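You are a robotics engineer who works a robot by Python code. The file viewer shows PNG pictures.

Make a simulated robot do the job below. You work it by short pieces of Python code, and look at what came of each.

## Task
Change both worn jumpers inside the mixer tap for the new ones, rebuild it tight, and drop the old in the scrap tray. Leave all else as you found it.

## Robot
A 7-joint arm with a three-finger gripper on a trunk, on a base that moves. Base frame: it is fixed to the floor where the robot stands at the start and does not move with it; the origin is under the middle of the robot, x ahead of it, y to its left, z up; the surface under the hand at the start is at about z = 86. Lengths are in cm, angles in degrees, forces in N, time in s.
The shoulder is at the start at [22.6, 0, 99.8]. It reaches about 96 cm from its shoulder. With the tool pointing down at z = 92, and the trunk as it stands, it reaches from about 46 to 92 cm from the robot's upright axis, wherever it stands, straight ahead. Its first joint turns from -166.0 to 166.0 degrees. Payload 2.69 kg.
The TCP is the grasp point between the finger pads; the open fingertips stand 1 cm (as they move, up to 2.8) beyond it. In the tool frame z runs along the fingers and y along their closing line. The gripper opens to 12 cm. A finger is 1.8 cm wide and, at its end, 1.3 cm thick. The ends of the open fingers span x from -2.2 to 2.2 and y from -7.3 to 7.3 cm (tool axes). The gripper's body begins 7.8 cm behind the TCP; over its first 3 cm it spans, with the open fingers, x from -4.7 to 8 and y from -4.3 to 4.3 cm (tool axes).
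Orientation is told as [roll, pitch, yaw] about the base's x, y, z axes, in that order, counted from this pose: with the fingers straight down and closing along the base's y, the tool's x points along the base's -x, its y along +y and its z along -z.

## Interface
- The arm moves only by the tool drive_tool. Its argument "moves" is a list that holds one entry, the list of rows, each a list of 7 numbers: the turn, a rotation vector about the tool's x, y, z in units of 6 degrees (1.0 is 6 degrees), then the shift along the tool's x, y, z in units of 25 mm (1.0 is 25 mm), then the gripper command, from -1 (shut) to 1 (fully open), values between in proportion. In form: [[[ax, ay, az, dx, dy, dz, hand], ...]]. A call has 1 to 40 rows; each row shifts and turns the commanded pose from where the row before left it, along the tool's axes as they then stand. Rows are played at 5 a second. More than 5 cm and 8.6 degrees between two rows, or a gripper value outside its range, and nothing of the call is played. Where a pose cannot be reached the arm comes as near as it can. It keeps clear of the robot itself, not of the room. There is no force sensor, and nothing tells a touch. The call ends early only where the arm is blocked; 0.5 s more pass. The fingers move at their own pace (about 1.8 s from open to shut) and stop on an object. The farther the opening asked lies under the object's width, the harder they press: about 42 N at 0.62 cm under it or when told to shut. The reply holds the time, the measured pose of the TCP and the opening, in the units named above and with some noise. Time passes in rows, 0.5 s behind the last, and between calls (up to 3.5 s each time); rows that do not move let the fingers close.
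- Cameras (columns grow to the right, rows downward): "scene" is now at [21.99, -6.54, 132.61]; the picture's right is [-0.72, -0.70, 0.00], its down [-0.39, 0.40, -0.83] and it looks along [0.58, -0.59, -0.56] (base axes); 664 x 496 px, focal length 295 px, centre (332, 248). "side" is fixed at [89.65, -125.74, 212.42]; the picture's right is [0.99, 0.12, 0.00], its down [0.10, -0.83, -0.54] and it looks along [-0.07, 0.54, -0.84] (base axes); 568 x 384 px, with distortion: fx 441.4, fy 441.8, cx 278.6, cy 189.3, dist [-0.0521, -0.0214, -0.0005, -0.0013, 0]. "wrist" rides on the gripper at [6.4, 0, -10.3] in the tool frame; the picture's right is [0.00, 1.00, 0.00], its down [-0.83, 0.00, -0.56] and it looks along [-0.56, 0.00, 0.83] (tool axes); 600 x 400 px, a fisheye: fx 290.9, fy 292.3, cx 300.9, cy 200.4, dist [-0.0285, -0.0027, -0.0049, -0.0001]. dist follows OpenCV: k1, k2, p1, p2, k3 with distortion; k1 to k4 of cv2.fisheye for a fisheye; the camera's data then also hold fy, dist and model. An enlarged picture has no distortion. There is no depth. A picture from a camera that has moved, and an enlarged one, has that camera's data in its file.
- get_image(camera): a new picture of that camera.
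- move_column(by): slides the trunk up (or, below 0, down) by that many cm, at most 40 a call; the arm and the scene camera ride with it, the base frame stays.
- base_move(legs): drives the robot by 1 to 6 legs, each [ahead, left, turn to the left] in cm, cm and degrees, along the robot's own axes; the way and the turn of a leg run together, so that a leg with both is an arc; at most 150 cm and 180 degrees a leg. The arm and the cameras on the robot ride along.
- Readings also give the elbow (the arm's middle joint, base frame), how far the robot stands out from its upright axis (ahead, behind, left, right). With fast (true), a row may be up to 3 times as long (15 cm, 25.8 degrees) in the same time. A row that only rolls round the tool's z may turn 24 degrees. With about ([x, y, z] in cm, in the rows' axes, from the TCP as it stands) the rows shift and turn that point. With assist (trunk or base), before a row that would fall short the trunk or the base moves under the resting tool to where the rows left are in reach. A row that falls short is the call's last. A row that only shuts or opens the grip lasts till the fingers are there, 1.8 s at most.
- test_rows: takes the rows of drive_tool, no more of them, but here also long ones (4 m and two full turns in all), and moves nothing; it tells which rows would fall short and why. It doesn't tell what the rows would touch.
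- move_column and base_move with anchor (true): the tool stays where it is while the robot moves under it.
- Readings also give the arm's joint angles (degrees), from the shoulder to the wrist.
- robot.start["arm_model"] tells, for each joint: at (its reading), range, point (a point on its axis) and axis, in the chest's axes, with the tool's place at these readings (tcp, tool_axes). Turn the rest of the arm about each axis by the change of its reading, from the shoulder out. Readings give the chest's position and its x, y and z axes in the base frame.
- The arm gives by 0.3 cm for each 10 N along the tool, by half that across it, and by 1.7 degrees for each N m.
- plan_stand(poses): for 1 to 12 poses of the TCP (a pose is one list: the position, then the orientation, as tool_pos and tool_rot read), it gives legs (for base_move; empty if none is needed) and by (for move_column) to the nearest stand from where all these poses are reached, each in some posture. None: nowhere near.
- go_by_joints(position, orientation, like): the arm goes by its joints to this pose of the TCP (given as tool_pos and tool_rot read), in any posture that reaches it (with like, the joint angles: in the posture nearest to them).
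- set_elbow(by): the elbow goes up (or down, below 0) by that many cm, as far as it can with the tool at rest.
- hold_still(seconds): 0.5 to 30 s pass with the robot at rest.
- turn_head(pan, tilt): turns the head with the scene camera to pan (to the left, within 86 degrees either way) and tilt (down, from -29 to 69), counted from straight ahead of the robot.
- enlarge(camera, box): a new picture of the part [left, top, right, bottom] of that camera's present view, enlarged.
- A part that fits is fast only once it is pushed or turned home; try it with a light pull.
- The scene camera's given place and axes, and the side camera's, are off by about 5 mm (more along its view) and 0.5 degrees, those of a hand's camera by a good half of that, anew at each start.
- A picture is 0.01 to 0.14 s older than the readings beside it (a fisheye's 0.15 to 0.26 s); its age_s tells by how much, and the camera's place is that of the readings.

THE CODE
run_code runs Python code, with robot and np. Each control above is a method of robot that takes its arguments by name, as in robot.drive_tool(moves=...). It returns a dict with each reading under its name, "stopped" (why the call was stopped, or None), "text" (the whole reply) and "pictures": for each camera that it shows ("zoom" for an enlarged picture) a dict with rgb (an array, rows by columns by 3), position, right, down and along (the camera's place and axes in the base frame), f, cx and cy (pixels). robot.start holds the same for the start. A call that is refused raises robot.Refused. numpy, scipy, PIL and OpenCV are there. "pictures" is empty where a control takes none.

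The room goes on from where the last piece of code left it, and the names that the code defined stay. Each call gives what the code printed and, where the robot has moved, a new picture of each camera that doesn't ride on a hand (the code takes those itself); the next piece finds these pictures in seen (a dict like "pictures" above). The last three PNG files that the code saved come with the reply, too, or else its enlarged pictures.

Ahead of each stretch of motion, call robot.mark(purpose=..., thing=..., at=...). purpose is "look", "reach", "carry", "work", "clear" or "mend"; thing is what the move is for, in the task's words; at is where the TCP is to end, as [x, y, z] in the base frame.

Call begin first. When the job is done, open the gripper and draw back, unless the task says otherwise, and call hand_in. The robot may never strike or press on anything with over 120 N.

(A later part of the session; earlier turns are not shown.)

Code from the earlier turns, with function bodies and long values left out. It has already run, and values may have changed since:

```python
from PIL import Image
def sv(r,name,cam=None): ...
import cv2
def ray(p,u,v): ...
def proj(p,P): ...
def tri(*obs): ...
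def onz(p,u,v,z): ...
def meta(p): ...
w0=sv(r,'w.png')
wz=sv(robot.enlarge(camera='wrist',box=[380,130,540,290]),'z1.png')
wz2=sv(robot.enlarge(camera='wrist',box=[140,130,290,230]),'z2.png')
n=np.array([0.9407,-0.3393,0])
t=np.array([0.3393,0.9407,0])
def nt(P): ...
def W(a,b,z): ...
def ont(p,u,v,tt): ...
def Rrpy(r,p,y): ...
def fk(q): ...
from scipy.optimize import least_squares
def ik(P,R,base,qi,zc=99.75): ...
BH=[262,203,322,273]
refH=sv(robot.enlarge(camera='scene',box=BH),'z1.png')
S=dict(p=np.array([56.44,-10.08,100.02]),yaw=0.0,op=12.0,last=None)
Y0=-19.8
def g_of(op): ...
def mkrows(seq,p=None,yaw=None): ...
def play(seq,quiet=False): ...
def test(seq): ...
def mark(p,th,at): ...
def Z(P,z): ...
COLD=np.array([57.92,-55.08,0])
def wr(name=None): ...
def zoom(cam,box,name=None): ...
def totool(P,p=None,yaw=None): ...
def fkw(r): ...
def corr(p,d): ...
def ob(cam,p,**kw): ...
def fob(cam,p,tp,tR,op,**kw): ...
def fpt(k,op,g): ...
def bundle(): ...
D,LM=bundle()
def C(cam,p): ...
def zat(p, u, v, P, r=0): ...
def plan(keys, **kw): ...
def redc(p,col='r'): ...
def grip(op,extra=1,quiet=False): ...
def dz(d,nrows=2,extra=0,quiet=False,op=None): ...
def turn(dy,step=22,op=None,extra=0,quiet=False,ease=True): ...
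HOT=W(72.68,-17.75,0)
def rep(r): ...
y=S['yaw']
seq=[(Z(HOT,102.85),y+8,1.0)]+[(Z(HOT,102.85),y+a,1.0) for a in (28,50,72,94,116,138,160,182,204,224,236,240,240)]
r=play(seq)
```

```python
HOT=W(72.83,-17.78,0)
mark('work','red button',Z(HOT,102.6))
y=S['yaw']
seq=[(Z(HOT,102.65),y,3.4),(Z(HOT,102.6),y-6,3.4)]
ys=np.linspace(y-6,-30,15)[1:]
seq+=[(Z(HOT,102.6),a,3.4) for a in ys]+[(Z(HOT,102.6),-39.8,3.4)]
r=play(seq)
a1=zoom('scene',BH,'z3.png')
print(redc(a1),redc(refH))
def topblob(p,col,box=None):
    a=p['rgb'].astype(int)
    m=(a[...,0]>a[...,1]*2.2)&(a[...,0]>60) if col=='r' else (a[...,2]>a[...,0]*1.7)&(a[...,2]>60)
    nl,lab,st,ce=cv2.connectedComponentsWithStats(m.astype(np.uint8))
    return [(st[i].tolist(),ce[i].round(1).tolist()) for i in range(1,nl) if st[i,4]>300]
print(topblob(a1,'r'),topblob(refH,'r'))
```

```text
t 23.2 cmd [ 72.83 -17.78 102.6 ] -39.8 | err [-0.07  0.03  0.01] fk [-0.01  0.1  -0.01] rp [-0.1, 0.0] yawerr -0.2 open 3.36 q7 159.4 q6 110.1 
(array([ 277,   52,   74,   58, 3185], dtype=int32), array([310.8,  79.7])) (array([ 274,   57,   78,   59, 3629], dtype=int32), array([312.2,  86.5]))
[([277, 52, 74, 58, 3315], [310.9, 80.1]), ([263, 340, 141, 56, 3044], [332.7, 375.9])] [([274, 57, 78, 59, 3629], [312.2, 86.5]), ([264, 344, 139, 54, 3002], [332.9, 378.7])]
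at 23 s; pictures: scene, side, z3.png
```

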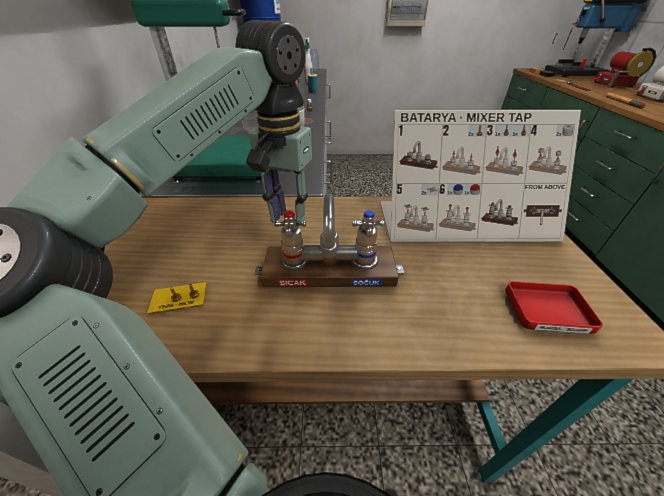

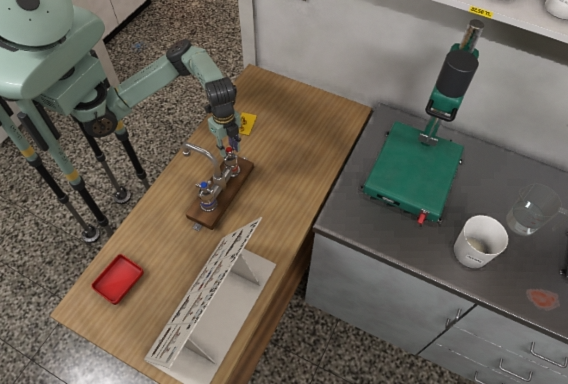

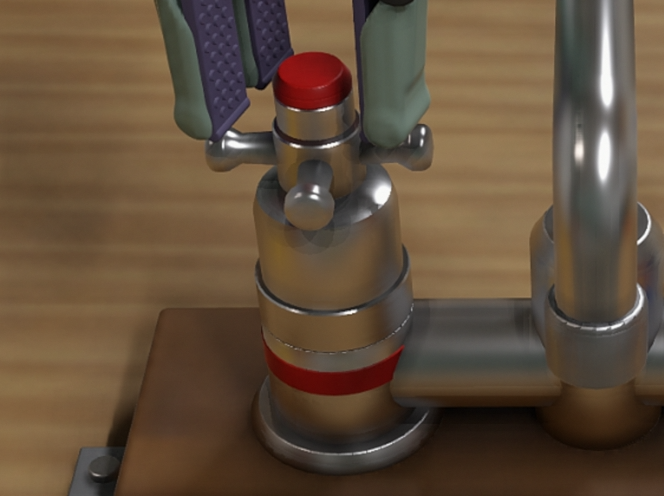

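```python
mark('work','red button',Z(HOT,103.0))
y=S['yaw']
seq=[(Z(HOT,102.6),y,1.0),(Z(HOT,102.95),y+6,1.0)]+[(Z(HOT,102.95),y+a,1.0) for a in (26,48,70,92,114,136,152,160)]
r=play(seq)
if fkw(r)[0][2]-S['p'][2]<-0.1:
    y=S['yaw']
    seq=[(Z(HOT,103.05),y+8,1.0)]+[(Z(HOT,103.05),y+a,1.0) for a in (30,52,74,96,118,140,155,162)]
    r=play(seq)
c3=zoom('wrist',[215,90,395,270],'z2.png')
a1=zoom('scene',BH,'z3.png')
```

```text
t 26.2 cmd [ 72.83 -17.78 102.95] 120.2 | err [ 0.14 -0.01 -0.4 ] fk [ 0.23  0.01 -0.46] rp [-0.1, 0.0] yawerr 0.3 open 1.93 q7 2.6 q6 102.3 
t 28.4 cmd [ 72.83 -17.78 103.05] 282.2 | err [ 0.05 -0.14 -0.36] fk [ 0.15  0.05 -0.46] rp [-0.5, 0.1] yawerr 0.3 open 1.93 q7 -158.1 q6 100.7
at 28 s; pictures: scene, side, z2.png, z3.png
```

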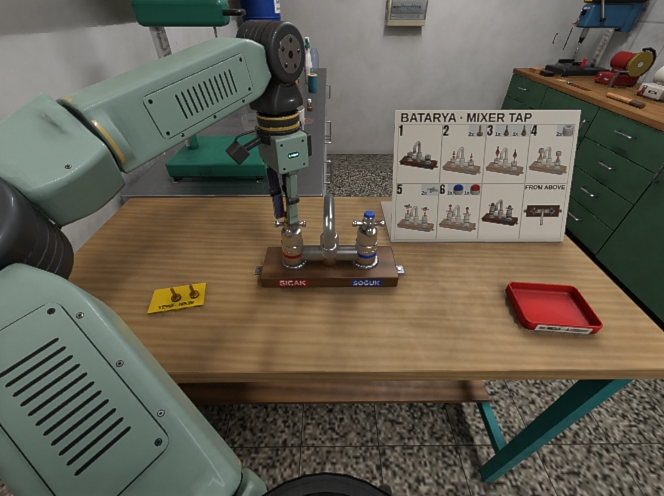

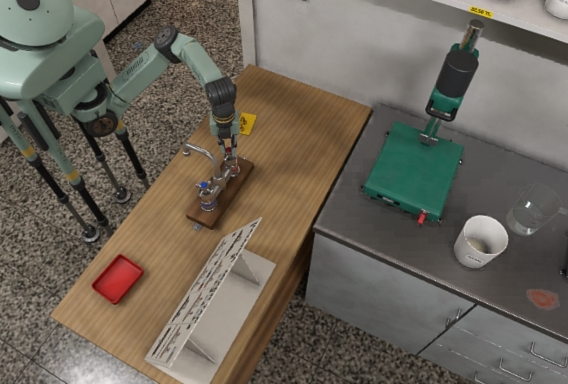

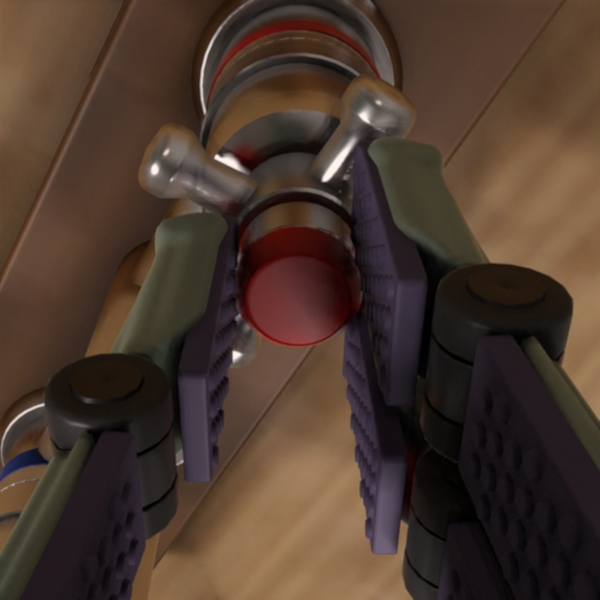

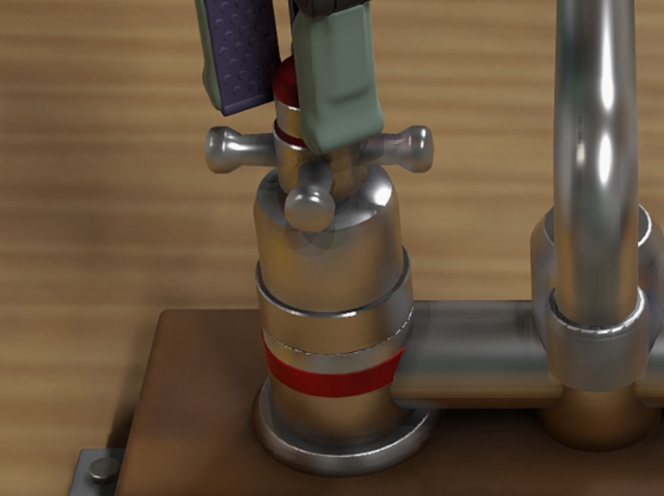

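```python
def rewind(P,z,yto,op,step=23):
    y=S['yaw'];sg=np.sign(yto-y)
    seq=[(Z(P,z),y,op),(Z(P,z),y+sg*8,op)]
    m=int(np.ceil((abs(yto-y)-16)/step))
    seq+=[(Z(P,z),a,op) for a in np.linspace(y+sg*8,yto-sg*8,m+1)[1:]]+[(Z(P,z),yto,op)]
    return seq
HOT=W(72.90,-17.79,0)
mark('work','red button',Z(HOT,103.1))
r=play(rewind(HOT,102.7,-39.8,3.4))
a1=zoom('scene',BH,'z1.png');print(topblob(a1,'r'))
y=S['yaw']
seq=[(Z(HOT,102.7),y,1.0),(Z(HOT,103.05),y+6,1.0)]+[(Z(HOT,103.05),y+a,1.0) for a in (26,48,70,92,114,136,152,160)]
r=play(seq)
if r['tool_pos'][2]-S['p'][2]<-0.15:
    y=S['yaw']
    seq=[(Z(HOT,103.15),y+8,1.0)]+[(Z(HOT,103.15),y+a,1.0) for a in (30,52,74,96,118,140,155,162)]
    r=play(seq)
c3=zoom('wrist',[215,90,395,270],'z2.png')
a1=zoom('scene',BH,'z3.png')
```

```text
t 32.1 cmd [ 72.9  -17.79 102.7 ] -39.8 | err [ 0.04 -0.05 -0.09] fk [-0.    0.04 -0.04] rp [0.0, -0.2] yawerr -0.1 open 3.37 q7 159.8 q6 109.5 
[([277, 49, 74, 58, 3387], [311.0, 77.5]), ([263, 339, 141, 57, 3044], [332.8, 376.0])]
t 35.1 cmd [ 72.9  -17.79 103.05] 120.2 | err [ 0.    0.08 -0.26] fk [-0.06  0.16 -0.44] rp [0.0, -0.4] yawerr 0.2 open 1.97 q7 3.3 q6 102.1 
t 37.3 cmd [ 72.9  -17.79 103.15] 282.2 | err [ 0.11  0.03 -0.38] fk [-0.04 -0.03 -0.4 ] rp [-0.6, 0.0] yawerr 0.4 open 1.97 q7 -158.5 q6 101.6
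at 37 s; pictures: scene, side, z1.png, z2.png, z3.png
```

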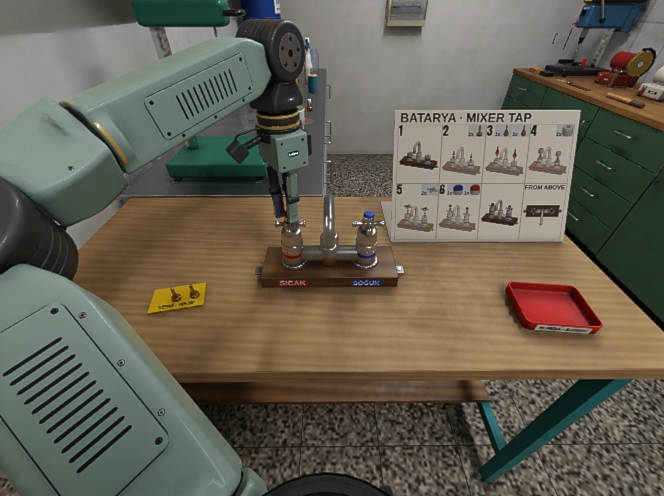

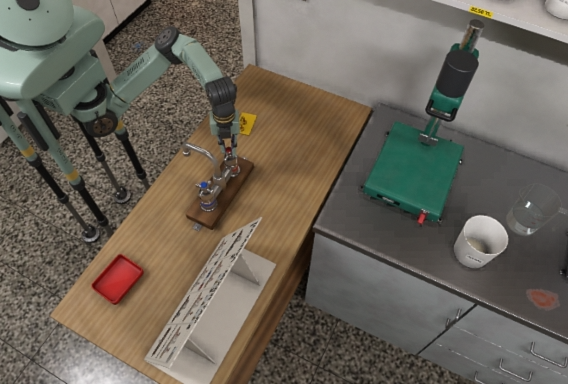

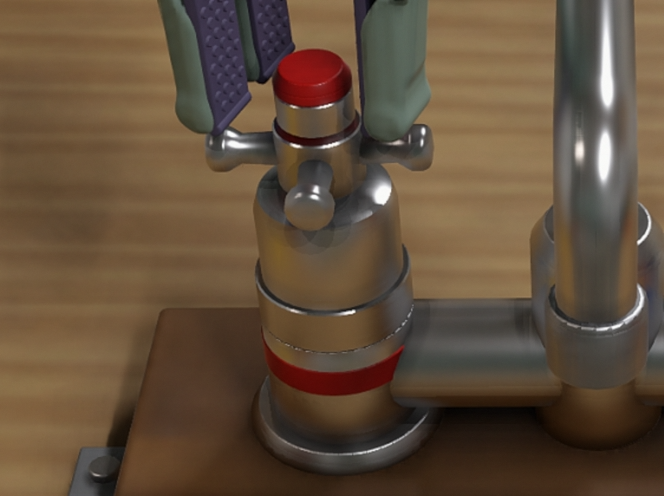

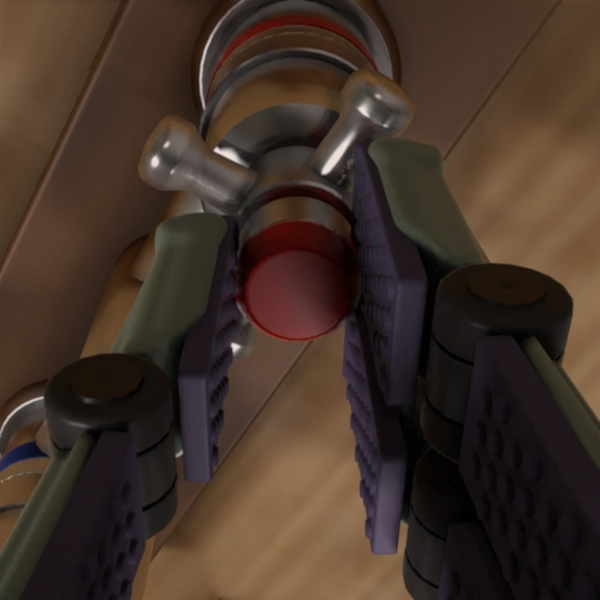

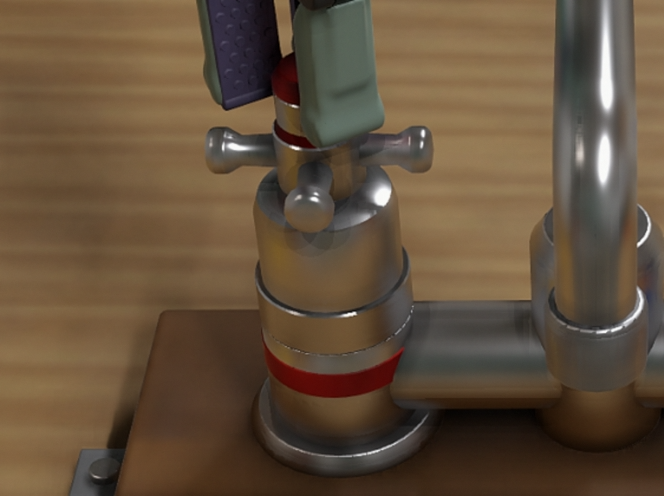

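```python
mark('work','red button',Z(HOT,103.2))
r=play(rewind(HOT,102.75,-39.8,3.4))
a1=zoom('scene',BH,'z1.png');print(topblob(a1,'r'))
y=S['yaw']
seq=[(Z(HOT,102.75),y,1.0),(Z(HOT,103.15),y+6,1.0)]+[(Z(HOT,103.15),y+a,1.0) for a in (26,48,70,92,114,136,152,160)]
r=play(seq)
if r['tool_pos'][2]-S['p'][2]<-0.15:
    y=S['yaw']
    seq=[(Z(HOT,103.25),y+8,1.0)]+[(Z(HOT,103.25),y+a,1.0) for a in (30,52,74,96,118,140,155,162)]
    r=play(seq)
c3=zoom('wrist',[215,90,395,270],'z2.png')
a1=zoom('scene',BH,'z3.png')
```

```text
t 41.1 cmd [ 72.9  -17.79 102.75] -39.8 | err [ 0.11  0.06 -0.02] fk [-0.03  0.05 -0.1 ] rp [0.0, -0.1] yawerr -0.2 open 3.35 q7 159.5 q6 110.2 
[([277, 51, 74, 58, 3314], [310.9, 78.8]), ([264, 344, 140, 55, 3016], [333.2, 379.6])]
t 44.1 cmd [ 72.9  -17.79 103.15] 120.2 | err [-0.04  0.12 -0.38] fk [ 0.01  0.14 -0.38] rp [0.2, -0.2] yawerr 0.2 open 2.0 q7 3.0 q6 102.7 
t 46.2 cmd [ 72.9  -17.79 103.25] 282.2 | err [-0.04 -0.03 -0.41] fk [-0.11 -0.04 -0.56] rp [-0.2, 0.1] yawerr 0.1 open 2.0 q7 -158.9 q6 102.2
at 46 s; pictures: scene, side, z1.png, z2.png, z3.png
```

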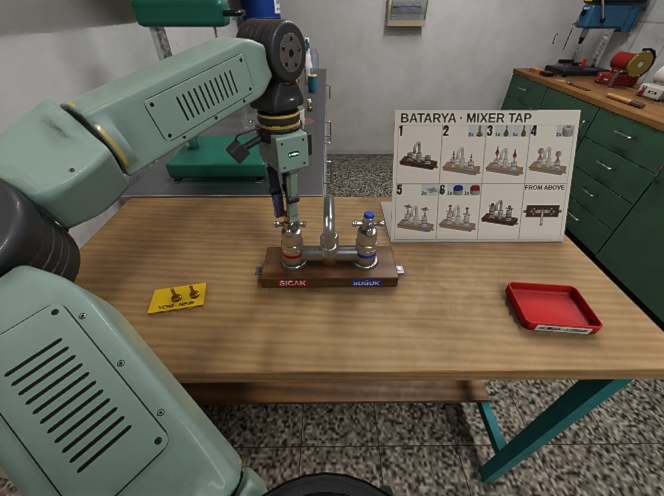

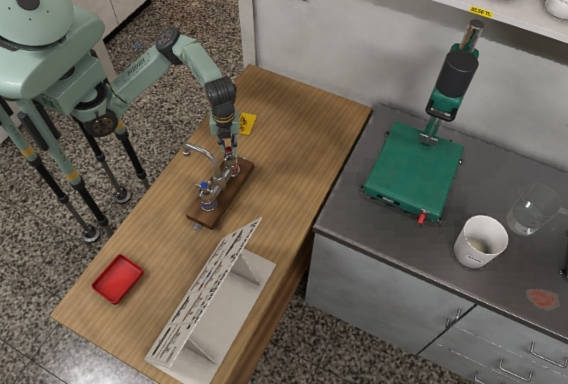

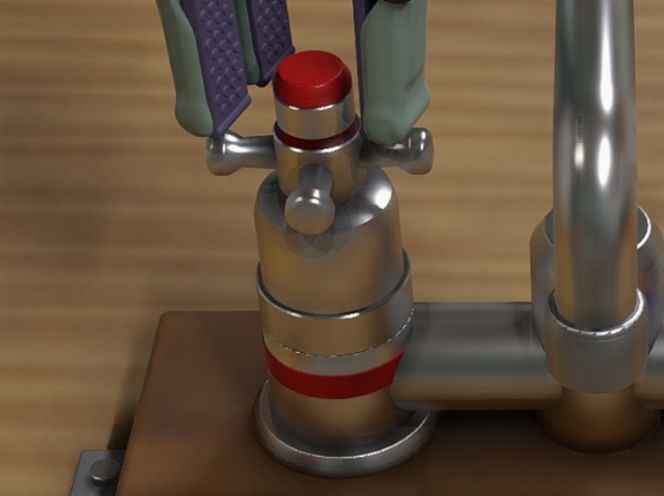

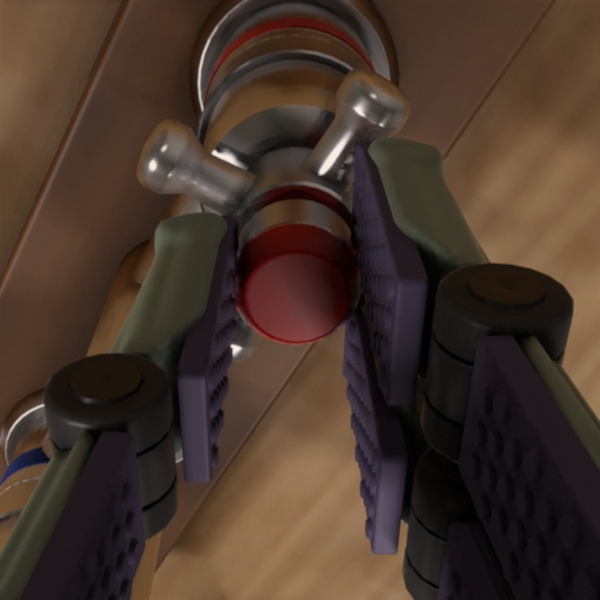

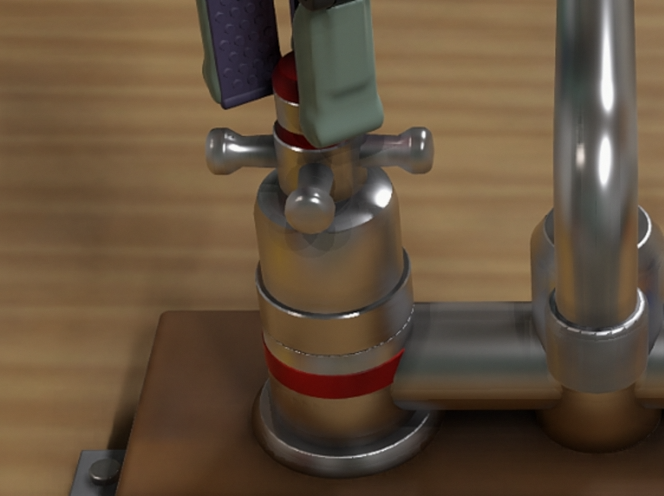

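```python
def big(cam,box,name,k=1.5):
    p=zoom(cam,box);im=Image.fromarray(p['rgb']);im.resize((int(im.width*k),int(im.height*k)),Image.LANCZOS).save(name);return p
_=big('scene',[484,120,534,158],'z1.png')
_=big('scene',[430,180,490,236],'z2.png')
_=big('wrist',[275,130,335,190],'z3.png',1.2)
```

```text
at 46 s; pictures: z1.png, z2.png, z3.png
```

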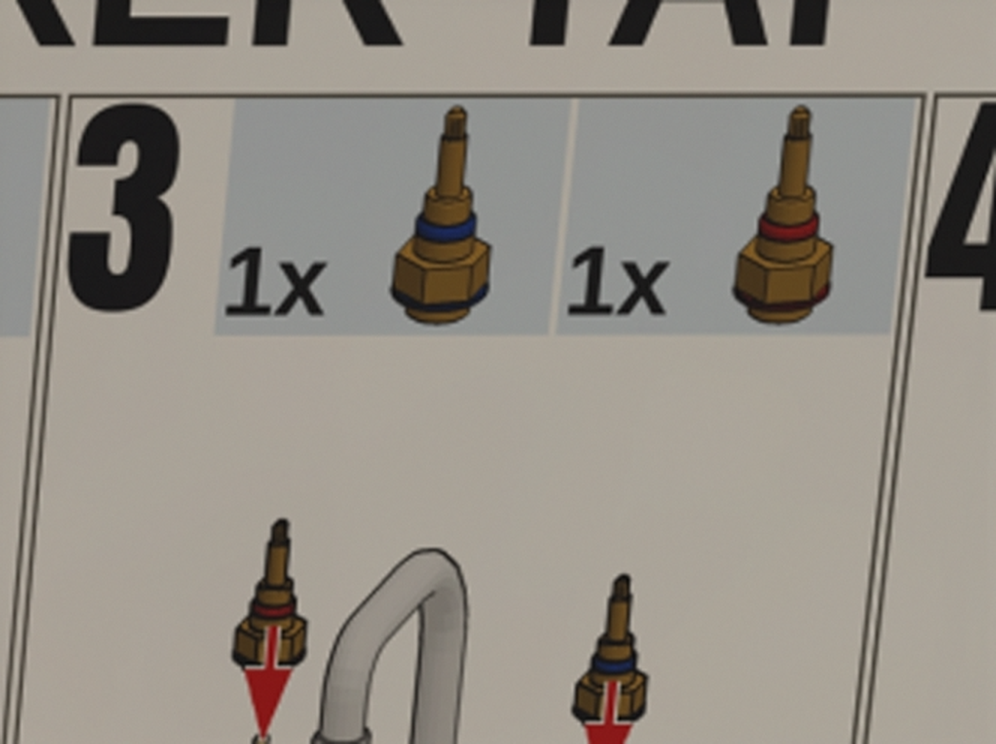

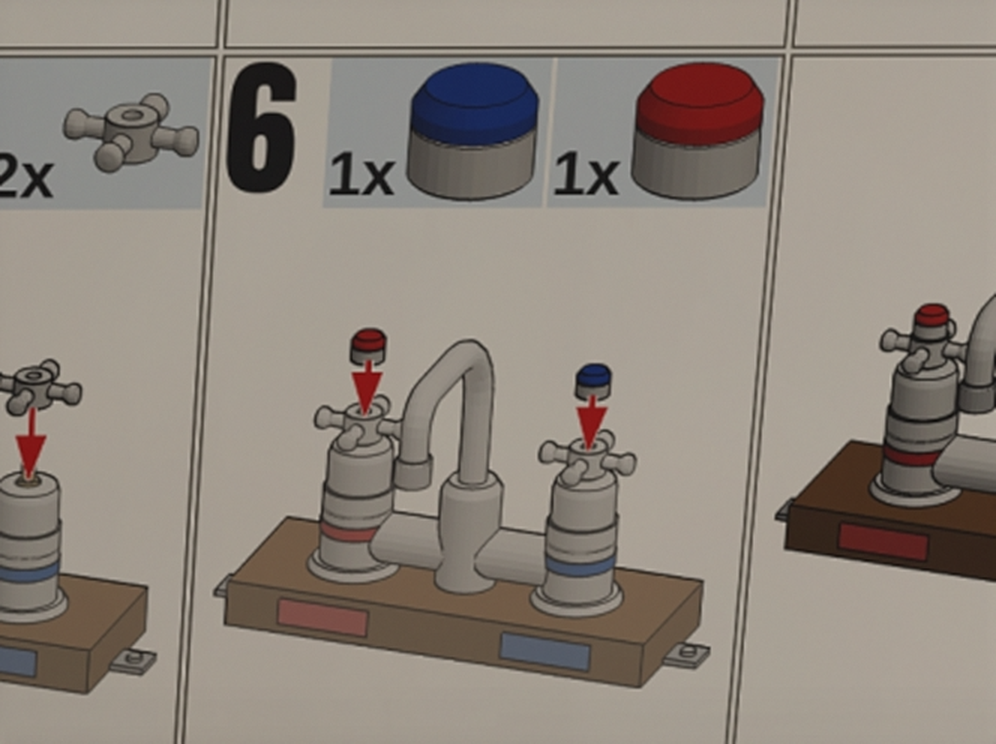

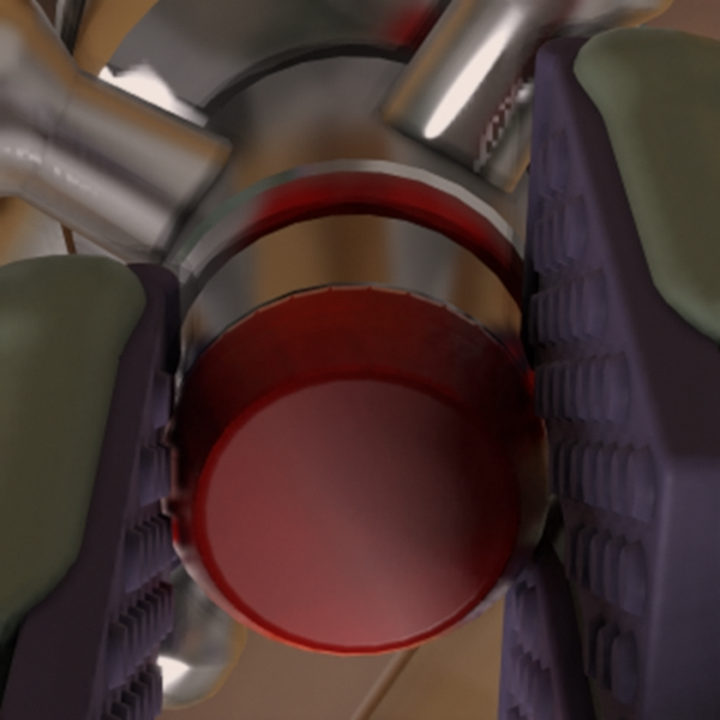

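```python
def zerr(r): return 0.5*(r['tool_pos'][2]+fkw(r)[0][2])-S['p'][2]
mark('work','red button',Z(HOT,103.4))
free=False
for zg in (102.82,102.9):
    r=play(rewind(HOT,zg,-39.8,3.4))
    a1=zoom('scene',BH,'z1.png');b=topblob(a1,'r');print('height px',b[-1][1][1]-b[0][1][1])
    y=S['yaw']
    r=play([(Z(HOT,zg),y,1.0),(Z(HOT,zg+.4),y+6,1.0)]+[(Z(HOT,zg+.4),y+a,1.0) for a in (26,48,70,92,114,136,152,160)])
    if zerr(r)>-0.17: free=True;break
    y=S['yaw']
    r=play([(Z(HOT,zg+.48),y+8,1.0)]+[(Z(HOT,zg+.48),y+a,1.0) for a in (30,52,74,96,118,140,155,162)])
    if zerr(r)>-0.17: free=True;break
print(free)
c3=zoom('wrist',[215,90,395,270],'z2.png')
a1=zoom('scene',BH,'z3.png')
```

```text
t 49.9 cmd [ 72.9  -17.79 102.82] -39.8 | err [-0.02 -0.03 -0.01] fk [-0.14 -0.02 -0.14] rp [-0.1, 0.0] yawerr -0.4 open 3.37 q7 159.4 q6 111.0 
height px 303.6
t 53.1 cmd [ 72.9  -17.79 103.22] 120.2 | err [ 0.12  0.11 -0.31] fk [ 0.06  0.17 -0.39] rp [0.3, -0.2] yawerr 0.3 open 2.01 q7 2.5 q6 103.7 
t 55.4 cmd [ 72.9  -17.79 103.3 ] 282.2 | err [ 0.03  0.06 -0.03] fk [ 0.06 -0.01 -0.03] rp [0.1, -0.1] yawerr -0.1 open 2.01 q7 -157.3 q6 100.4 
True
at 55 s; pictures: scene, side, z1.png, z2.png, z3.png
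```

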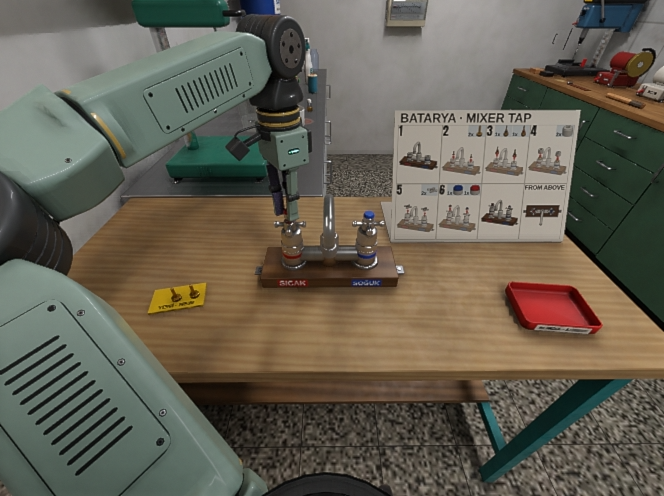

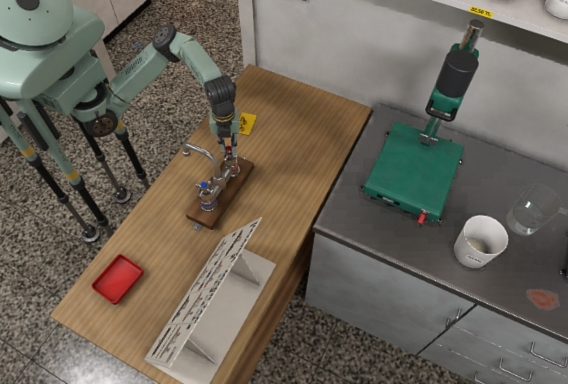

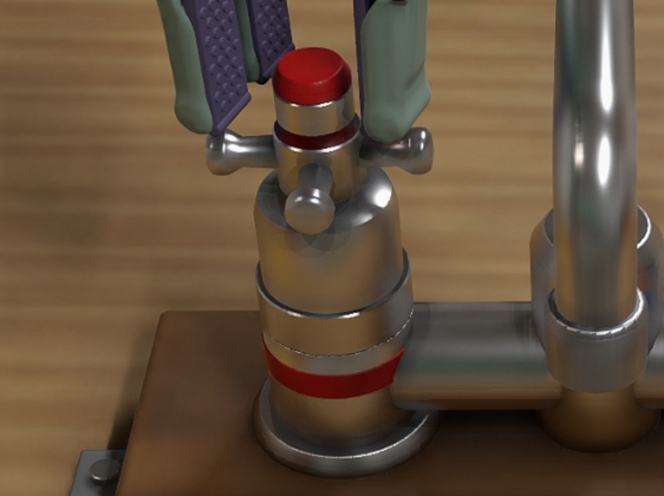

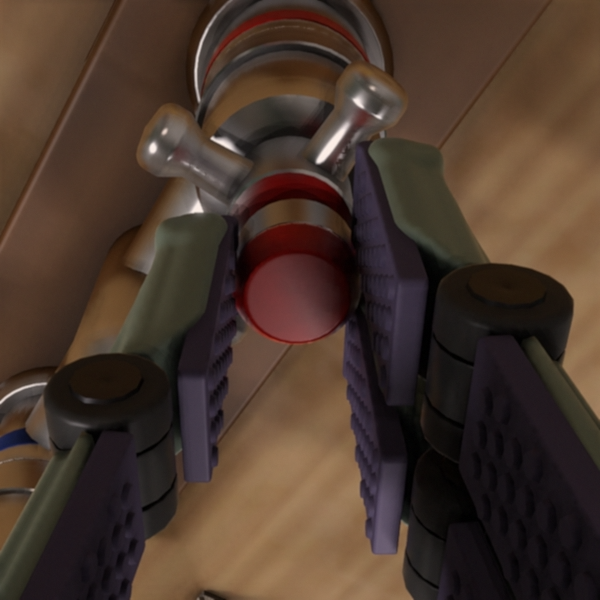

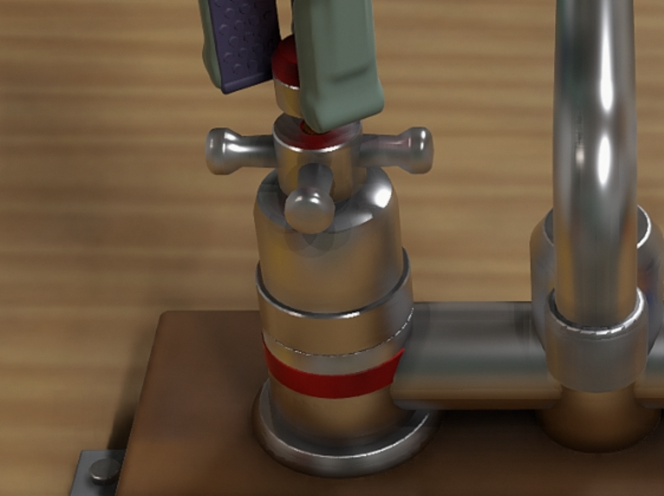

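```python
PK={'bH':W(62.5,-13,0),'sH':W(62,-6,0),'hH':W(75.5,-3,0),'gH':W(83,-9,0),
    'bC':W(62.5,-37,0),'sC':W(62,-44,0),'hC':W(76,-47,0),'gC':W(69,-51,0),'oH':W(62,-51,0),'oC':W(62,-56,0)}
s1=C('scene',seen['scene'])
print('chart foot',nt(onz(s1,391,241,86)),nt(onz(s1,563,242,86)),'tray',nt(onz(s1,507,283,88.4)),nt(onz(s1,530,320,88.4)))
mark('carry','red button',Z(PK['bH'],92))
y=S['yaw']
seq=plan([(Z(HOT,106),y,1.0),(Z(W(65,-14,0),104),y-60,1.0),(Z(PK['bH'],92),160.2,1.0)],rad=[1.5,5])
test(seq)
r=play(seq)
p=C('scene',robot.get_image(camera='scene')['pictures']['scene'])
u,v=proj(p,S['p']-[0,0,3])[0]
a1=zoom('scene',[u-35,v-35,u+35,v+35],'z1.png')
a2=zoom('scene',BH,'z2.png')
c3=zoom('wrist',[215,90,395,270],'z3.png')
```

```text
chart foot [ 82.9  -40.34  86.  ] [ 82.12 -82.45  86.  ] tray [ 66.38 -60.4   88.4 ] [ 57.54 -60.34  88.4 ]
19 rows; every row is in reach
t 59.5 cmd [ 62.5 -13.   92. ] 160.2 | err [-0.   -0.04 -0.04] fk [ 0.07 -0.1  -0.1 ] rp [0.0, 0.0] yawerr 0.0 open 2.01 q7 -42.4 q6 98.0
at 60 s; pictures: scene, side, z1.png, z2.png, z3.png
```

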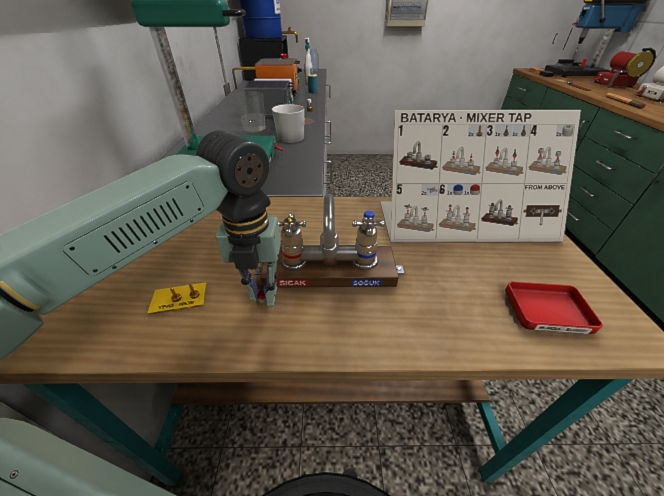

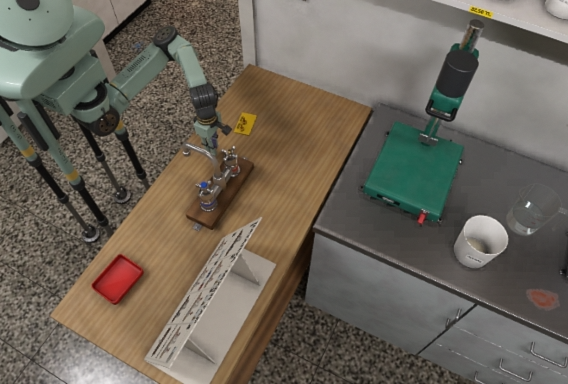

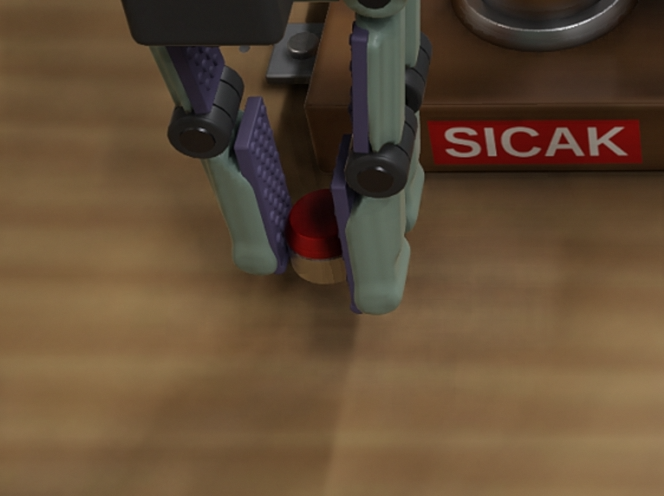

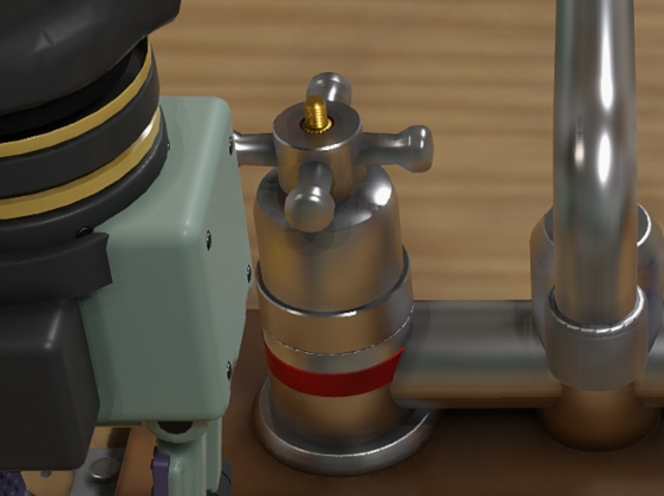

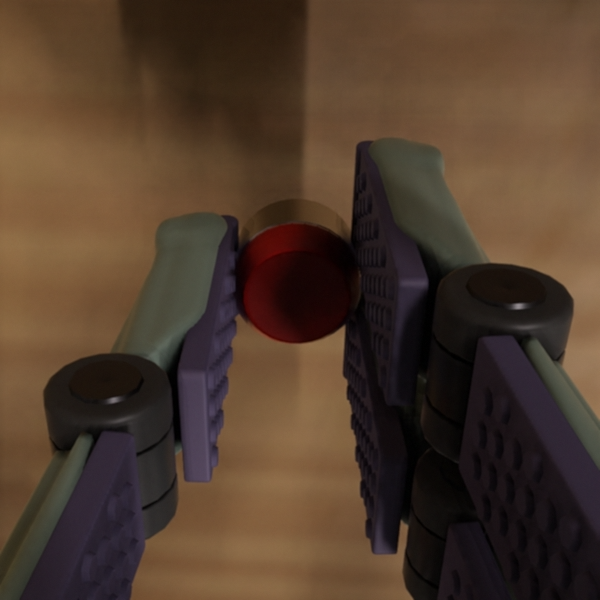

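```python
stud=C('scene',a2)
print('stud top',zat(stud,315,99,LM['red']),'hub top centre',zat(stud,317,122,LM['red']))
# simple clearance model
OBST={'riser':(W(72.9,-25.15,88.5),W(72.9,-25.15,103),0.85),'bend1':(W(72.9,-25.15,103),W(72.2,-25.15,104.8),0.85),'bend2':(W(72.2,-25.15,104.8),W(70.3,-25.15,105.6),0.85),
'top':(W(70.3,-25.15,105.6),W(63.8,-25.2,105.6),0.85),'bend3':(W(63.8,-25.2,105.6),W(61.8,-25.2,103.8),0.9),'tip':(W(61.8,-25.2,103.8),W(61.8,-25.2,100.3),1.1),'hub':(W(72.9,-25.15,88.5),W(72.9,-25.15,94.2),1.7)}
def tapobs(side,top):
    A=HOT if side=='H' else COLD
    o={side+'body':(Z(A,88.5),Z(A,min(top,97.3)-1.5),2.15)}
    if top>97.5:
        o[side+'h1']=(Z(A,98.35)+2.65*n,Z(A,98.35)-2.65*n,0.65);o[side+'h2']=(Z(A,98.35)+2.65*t,Z(A,98.35)-2.65*t,0.65)
    if top>94.5:o[side+'sp']=(Z(A,94),Z(A,top-0.5 if top>97.5 else 99.5),1.05 if top>100.2 else 0.5)
    return o
COLD=W(72.85,-32.70,0)
def boxes(op):
    h=op/2
    return {'body':([-3.1,-4.3,-14],[3.1,4.3,-7.8]),'blk':([-4.7,-2.3,-14],[-3,2.3,-8]),'cam':([4.6,-1.9,-14],[8.8,1.9,-8.8]),'wrist':([-4.2,-4.2,-28],[4.2,4.2,-14]),
     'f2':([-2.2,h,-2],[2.2,h+1.3,2.85]),'f2k':([-2.3,h,-8],[2.3,max(h+1.9,3.6),-1.2]),'f1':([-.9,-h-1.3,-2],[.9,-h,2.85]),'f1k':([-1,-max(h+1.9,3.6),-8],[1,-h,-1.2])}
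EXTRA={}
TOPS={'H':100,'C':100.8}
def clear(seq,skip=(),show=True,thr=1.5):
    obs=dict(OBST);obs.update(tapobs('H',TOPS['H']));obs.update(tapobs('C',TOPS['C']));obs.update(EXTRA)
    best={};pp,py=S['p'],S['yaw']
    for i,(P,Y,op) in enumerate(seq):
      for f in (0.5,1):
        Pm=pp+(np.array(P)-pp)*f;R=Rrpy(0,0,py+(Y-py)*f)
        for k,(a,b,rr) in obs.items():
            if any(k.startswith(s) for s in skip): continue
            Q=(np.linspace(a,b,14)-Pm)@R
            for bn,(lo,hi) in boxes(op).items():
                d=np.linalg.norm(np.maximum(0,np.maximum(np.array(lo)-Q,Q-np.array(hi))),axis=1).min()-rr
                if d<best.get((k,bn),(9e9,))[0]: best[(k,bn)]=(round(float(d),2),i)
      pp,py=np.array(P),Y
    L=sorted(best.items(),key=lambda kv:kv[1][0])
    if show: print('clearance',[(k,v) for k,v in L[:4] if v[0]<thr] or L[0])
    return L[0][1][0]
PK['bH']=W(61.8,-12.5,0)
seq=plan([(Z(PK['bH'],90.3),160.2,1.0),(Z(PK['bH'],88.9),160.2,1.0)],v=1.5,vend=0.3)
seq+=[seq[-1]]
clear(seq)
mark('carry','red button',Z(PK['bH'],88.9))
r=play(seq)
a1=zoom('scene',[u-35,v-25,u+35,v+45],'z1.png')
c3=zoom('wrist',[215,90,395,270],'z3.png')
```

```text
stud top [ 72.94 -17.68  99.93] hub top centre [ 72.94 -17.67  99.19]
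clearance (('Hh2', 'cam'), (1.69, 2))
t 60.6 cmd [ 61.8 -12.5  88.9] 160.2 | err [ 0.06 -0.03  0.21] fk [0.1  0.03 0.08] rp [0.0, 0.0] yawerr 0.1 open 2.01 q7 -42.4 q6 96.0
at 61 s; pictures: scene, side, z1.png, z3.png
```

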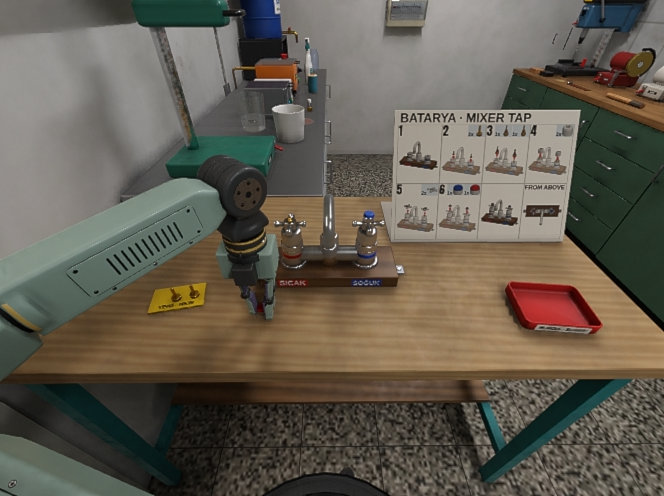

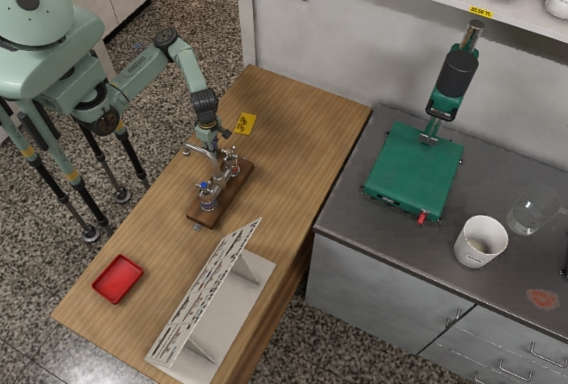

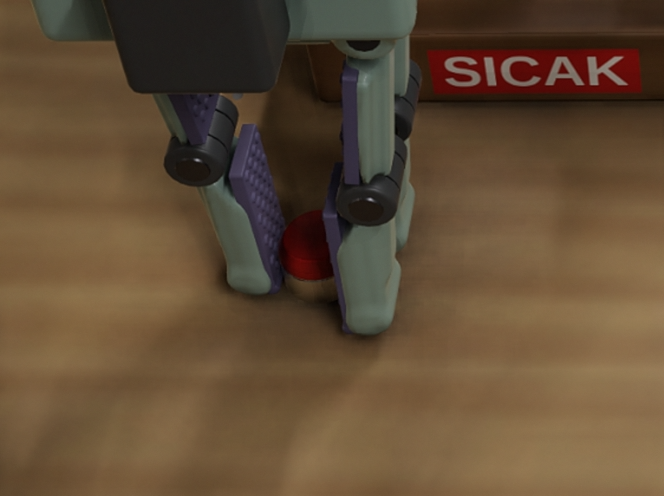

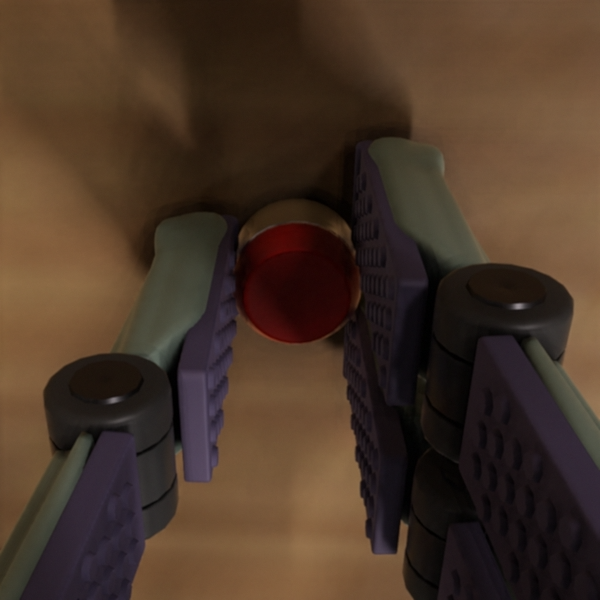

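```python
def tipz(op): return 2.82-(6.5-np.sqrt(6.5**2-(op/2-1.5)**2))
def boxes(op):
    h=op/2;tz=tipz(op)
    return {'body':([-3.1,-4.3,-14],[3.1,4.3,-7.8]),'blk':([-4.7,-2.3,-14],[-3,2.3,-8]),'cam':([4.6,-1.9,-14],[8.8,1.9,-8.8]),'wrist':([-4.2,-4.2,-28],[4.2,4.2,-14]),
     'f2':([-2.2,h,-2],[2.2,h+1.3,tz]),'f2k':([-2.3,h,-8],[2.3,max(h+1.8,3.6),tz-3.8]),'f1':([-.9,-h-1.3,-2],[.9,-h,tz]),'f1k':([-1,-max(h+1.8,3.6),-8],[1,-h,tz-3.8])}
def hold(k=1,op=None): return [(S['p'].copy(),S['yaw'],S['op'] if op is None else op)]*k
GRIP={'bH':dict(z=89.08,yaw=160.2)}
HOT=W(72.90,-17.75,0)
mark('clear','red button',Z(PK['bH'],92))
r=play([(Z(PK['bH'],89.05),160.2,1.0),(Z(PK['bH'],89.05),160.2,3.6)],quiet=True)
mark('reach','hot handle',Z(HOT,100.3))
seq=plan([(Z(PK['bH'],93),160.2,3.6),(Z(W(63,-13,0),104),160.2,7.4),(Z(HOT,104.2),160.2,7.4),(Z(HOT,102.4),160.2,7.4)],rad=[2,5,2],vend=0.4);seq+=[seq[-1]]
clear(seq)
r=play(seq)
a1=zoom('scene',[250,185,330,255],'z1.png')
c1=zoom('wrist',[185,60,425,300],'z3.png')
```

```text
clearance [(('bend1', 'f2k'), (1.05, 10)), (('bend2', 'f2k'), (1.05, 10)), (('top', 'f2k'), (1.07, 9)), (('riser', 'f2k'), (1.2, 10))]
t 64.0 cmd [ 72.9  -17.75 102.4 ] 160.2 | err [-0.09 -0.04  0.06] fk [ 0.11  0.07 -0.03] rp [0.0, 0.0] yawerr 0.1 open 7.35 q7 -38.4 q6 104.4
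at 64 s; pictures: scene, side, z1.png, z3.png
```

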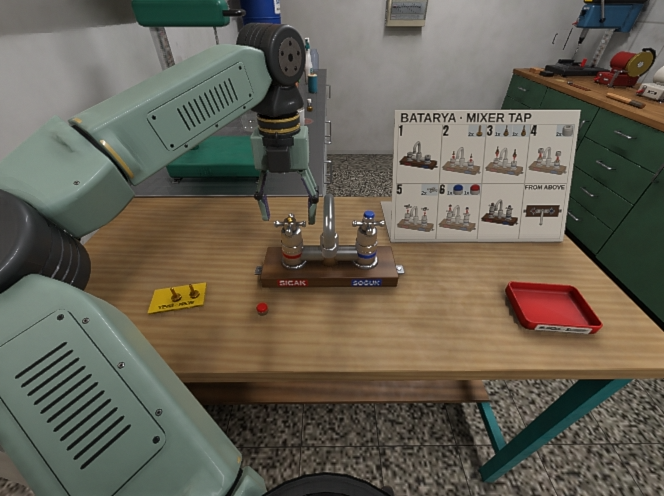

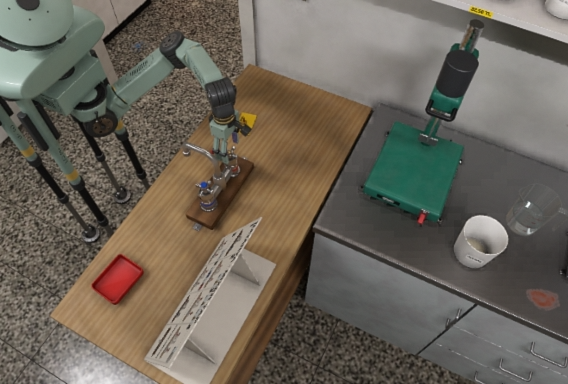

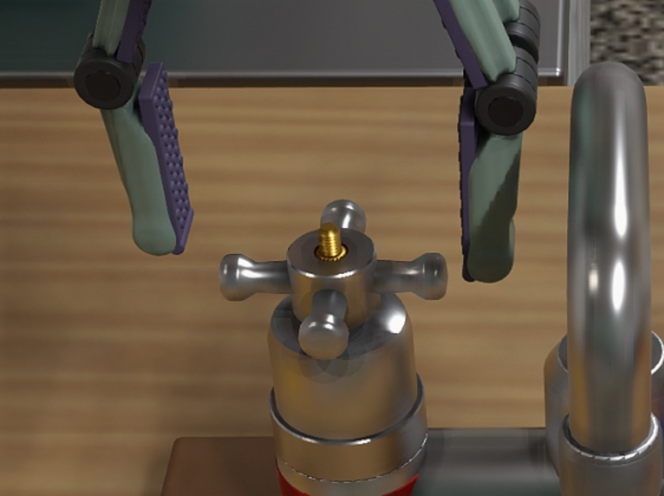

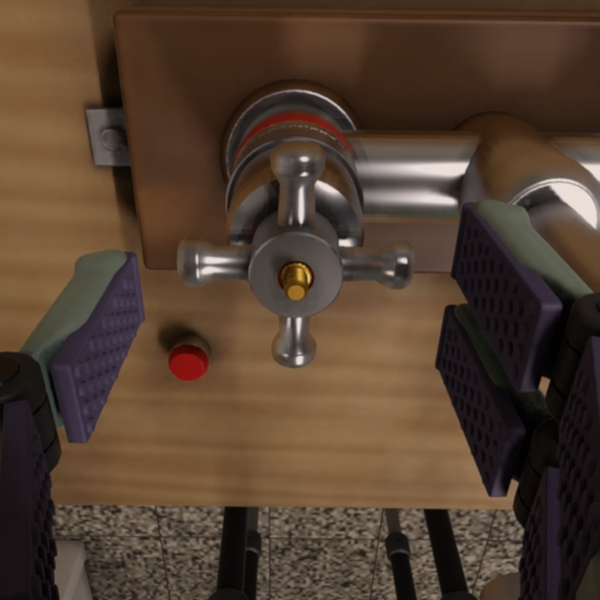

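```python
print(meta(c1))
NOM=dict(position=np.array([6.4,0,-10.3]),right=np.array([0,1.,0]),down=np.array([-0.8306,0,-0.5569]),along=np.array([-0.5569,0,0.8306]))
def intr(p): return {k:p[k] for k in ('f','cx','cy','fy','dist','model') if k in p}
IA=dict(f=884.0,cx=285.0,cy=371.8);IB=intr(c1);IW=intr(w0);IZ=intr(wz);IZ2=intr(wz2)
WO=[(IA,'Ao',4.0,426,144),(IA,'Ai',4.0,415,247),(IA,'Bi',4.0,410,289),(IA,'Bo',4.0,401,373),(IA,'Tn',4.0,173,215),(IA,'Tf',4.0,178,310),
(IA,'Ao',2.0,358,143),(IA,'Tn',2.0,237,217),
(IB,'Ao',7.35,465,204),(IB,'Ai',7.35,452,277),(IB,'Bi',7.35,446,306),(IB,'Bo',7.35,436,365),(IB,'Tn',7.35,136,255),(IB,'Tf',7.35,144,319),
(IZ,'Ao',12.0,147,129),(IZ,'Ai',12.0,120,212),(IZ,'Bi',12.0,110,246),(IZ,'Bo',12.0,89,315),(IZ2,'Tn',12.0,193,258),(IZ2,'Tf',12.0,222,374)]
def f(x):
    cam=corr(NOM,x[:6]);res=[]
    for I,k,op,u,v in WO:
        P=fpt(k,op,[2.2+x[8],0.4-x[8],0.9+x[8],x[6],tipz(op)+x[7]]);res+=list((proj({**cam,**I},P)[0]-[u,v])/2.5*884/I['f'])
    return np.r_[res,x[:6]/0.3,x[6]/0.15,x[7]/0.05,x[8]/0.05]
s=least_squares(f,np.zeros(9));print(s.x.round(2),np.round(s.fun,1))
WC=corr(NOM,s.x[:6]);print(WC)
def WT(p): return {**WC,**intr(p)}
def wz_(p,u,v,zt):
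    o,d=ray(WT(p),u,v);return (o+d*(zt-o[2])/d[2]).round(2)
print('button top when held',wz_(IA,298,297,1.68))
print('stud top',wz_(c1,295,292,102.4-99.93),'hub',wz_(c1,295,273,102.4-99.18),'knobs',wz_(c1,190,262,4.05),wz_(c1,402,266,4.05))
print('parked button',wz_(c1,188,363,102.4-87.4))
```

```text
{'position': array([ 68.54, -43.69, 112.69]), 'right': array([-0.3328, -0.943 ,  0.    ]), 'down': array([-0.7841,  0.2768,  0.5556]), 'along': array([-0.524 ,  0.1849, -0.8315]), 'f': 616.7, 'cx': 287.9, 'cy': 357.0, 'age_s': 0.184}
[-0.17 -0.2  -0.58 -0.04  0.11 -0.56  0.    0.01 -0.01] [-0.4 -0.8 -0.2 -0.7  0.1 -0.1  0.3  0.4  0.2  0.7  0.7  0.1  1.2 -0.6
 -1.1  0.1 -0.6 -0.6 -0.4 -0.6 -0.1  0.5 -0.3  1.  -0.1 -0.4  0.6  0.9
 -0.4 -0.1  0.4 -0.   0.1  0.4  0.4 -0.6 -0.4  0.8  0.1 -0.3 -0.6 -0.7
 -1.9 -0.1  0.4 -1.9  0.   0.2 -0.3]
{'position': array([  6.88622396,  -0.17378422, -10.67057916]), 'right': array([0.0091396 , 0.99995081, 0.00385371]), 'down': array([-0.83020237,  0.00973596, -0.55740758]), 'along': array([-0.55741768,  0.00189506,  0.83025051])}
button top when held [0.03 0.05 1.68]
stud top [-0.06  0.01  2.47] hub [0.08 0.01 3.22] knobs [-0.04 -2.72  4.05] [-0.1   2.82  4.05]
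parked button [-10.77  -5.16  15.  ]
at 64 s; pictures: none, as the robot has not moved
```

```python
mark('reach','hot handle',Z(HOT,100.3))
seq=plan([(Z(HOT,100.3),160.2,7.4)],v=1.5,vend=0.4)
r=play(seq+[(Z(HOT,100.3),160.2,5.2)]*2)
mark('work','hot handle',Z(HOT,101.0))
r=dz(0.7,2,1)
a1=zoom('scene',[250,185,330,255],'z1.png')
c1=zoom('wrist',[185,60,425,300],'z3.png')
```

```text
t 66.1 cmd [ 72.9  -17.75 100.3 ] 160.2 | err [-0.06  0.11  0.06] fk [ 0.11  0.07 -0.05] rp [0.0, 0.1] yawerr 0.1 open 6.14 q7 -39.1 q6 102.5 
t 66.9 cmd [ 72.9  -17.75 101.  ] 160.2 | err [-0.01  0.08  0.02] fk [ 0.07  0.   -0.09] rp [0.0, 0.0] yawerr 0.1 open 6.14 q7 -38.9 q6 103.1
at 67 s; pictures: scene, side, z1.png, z3.png
```

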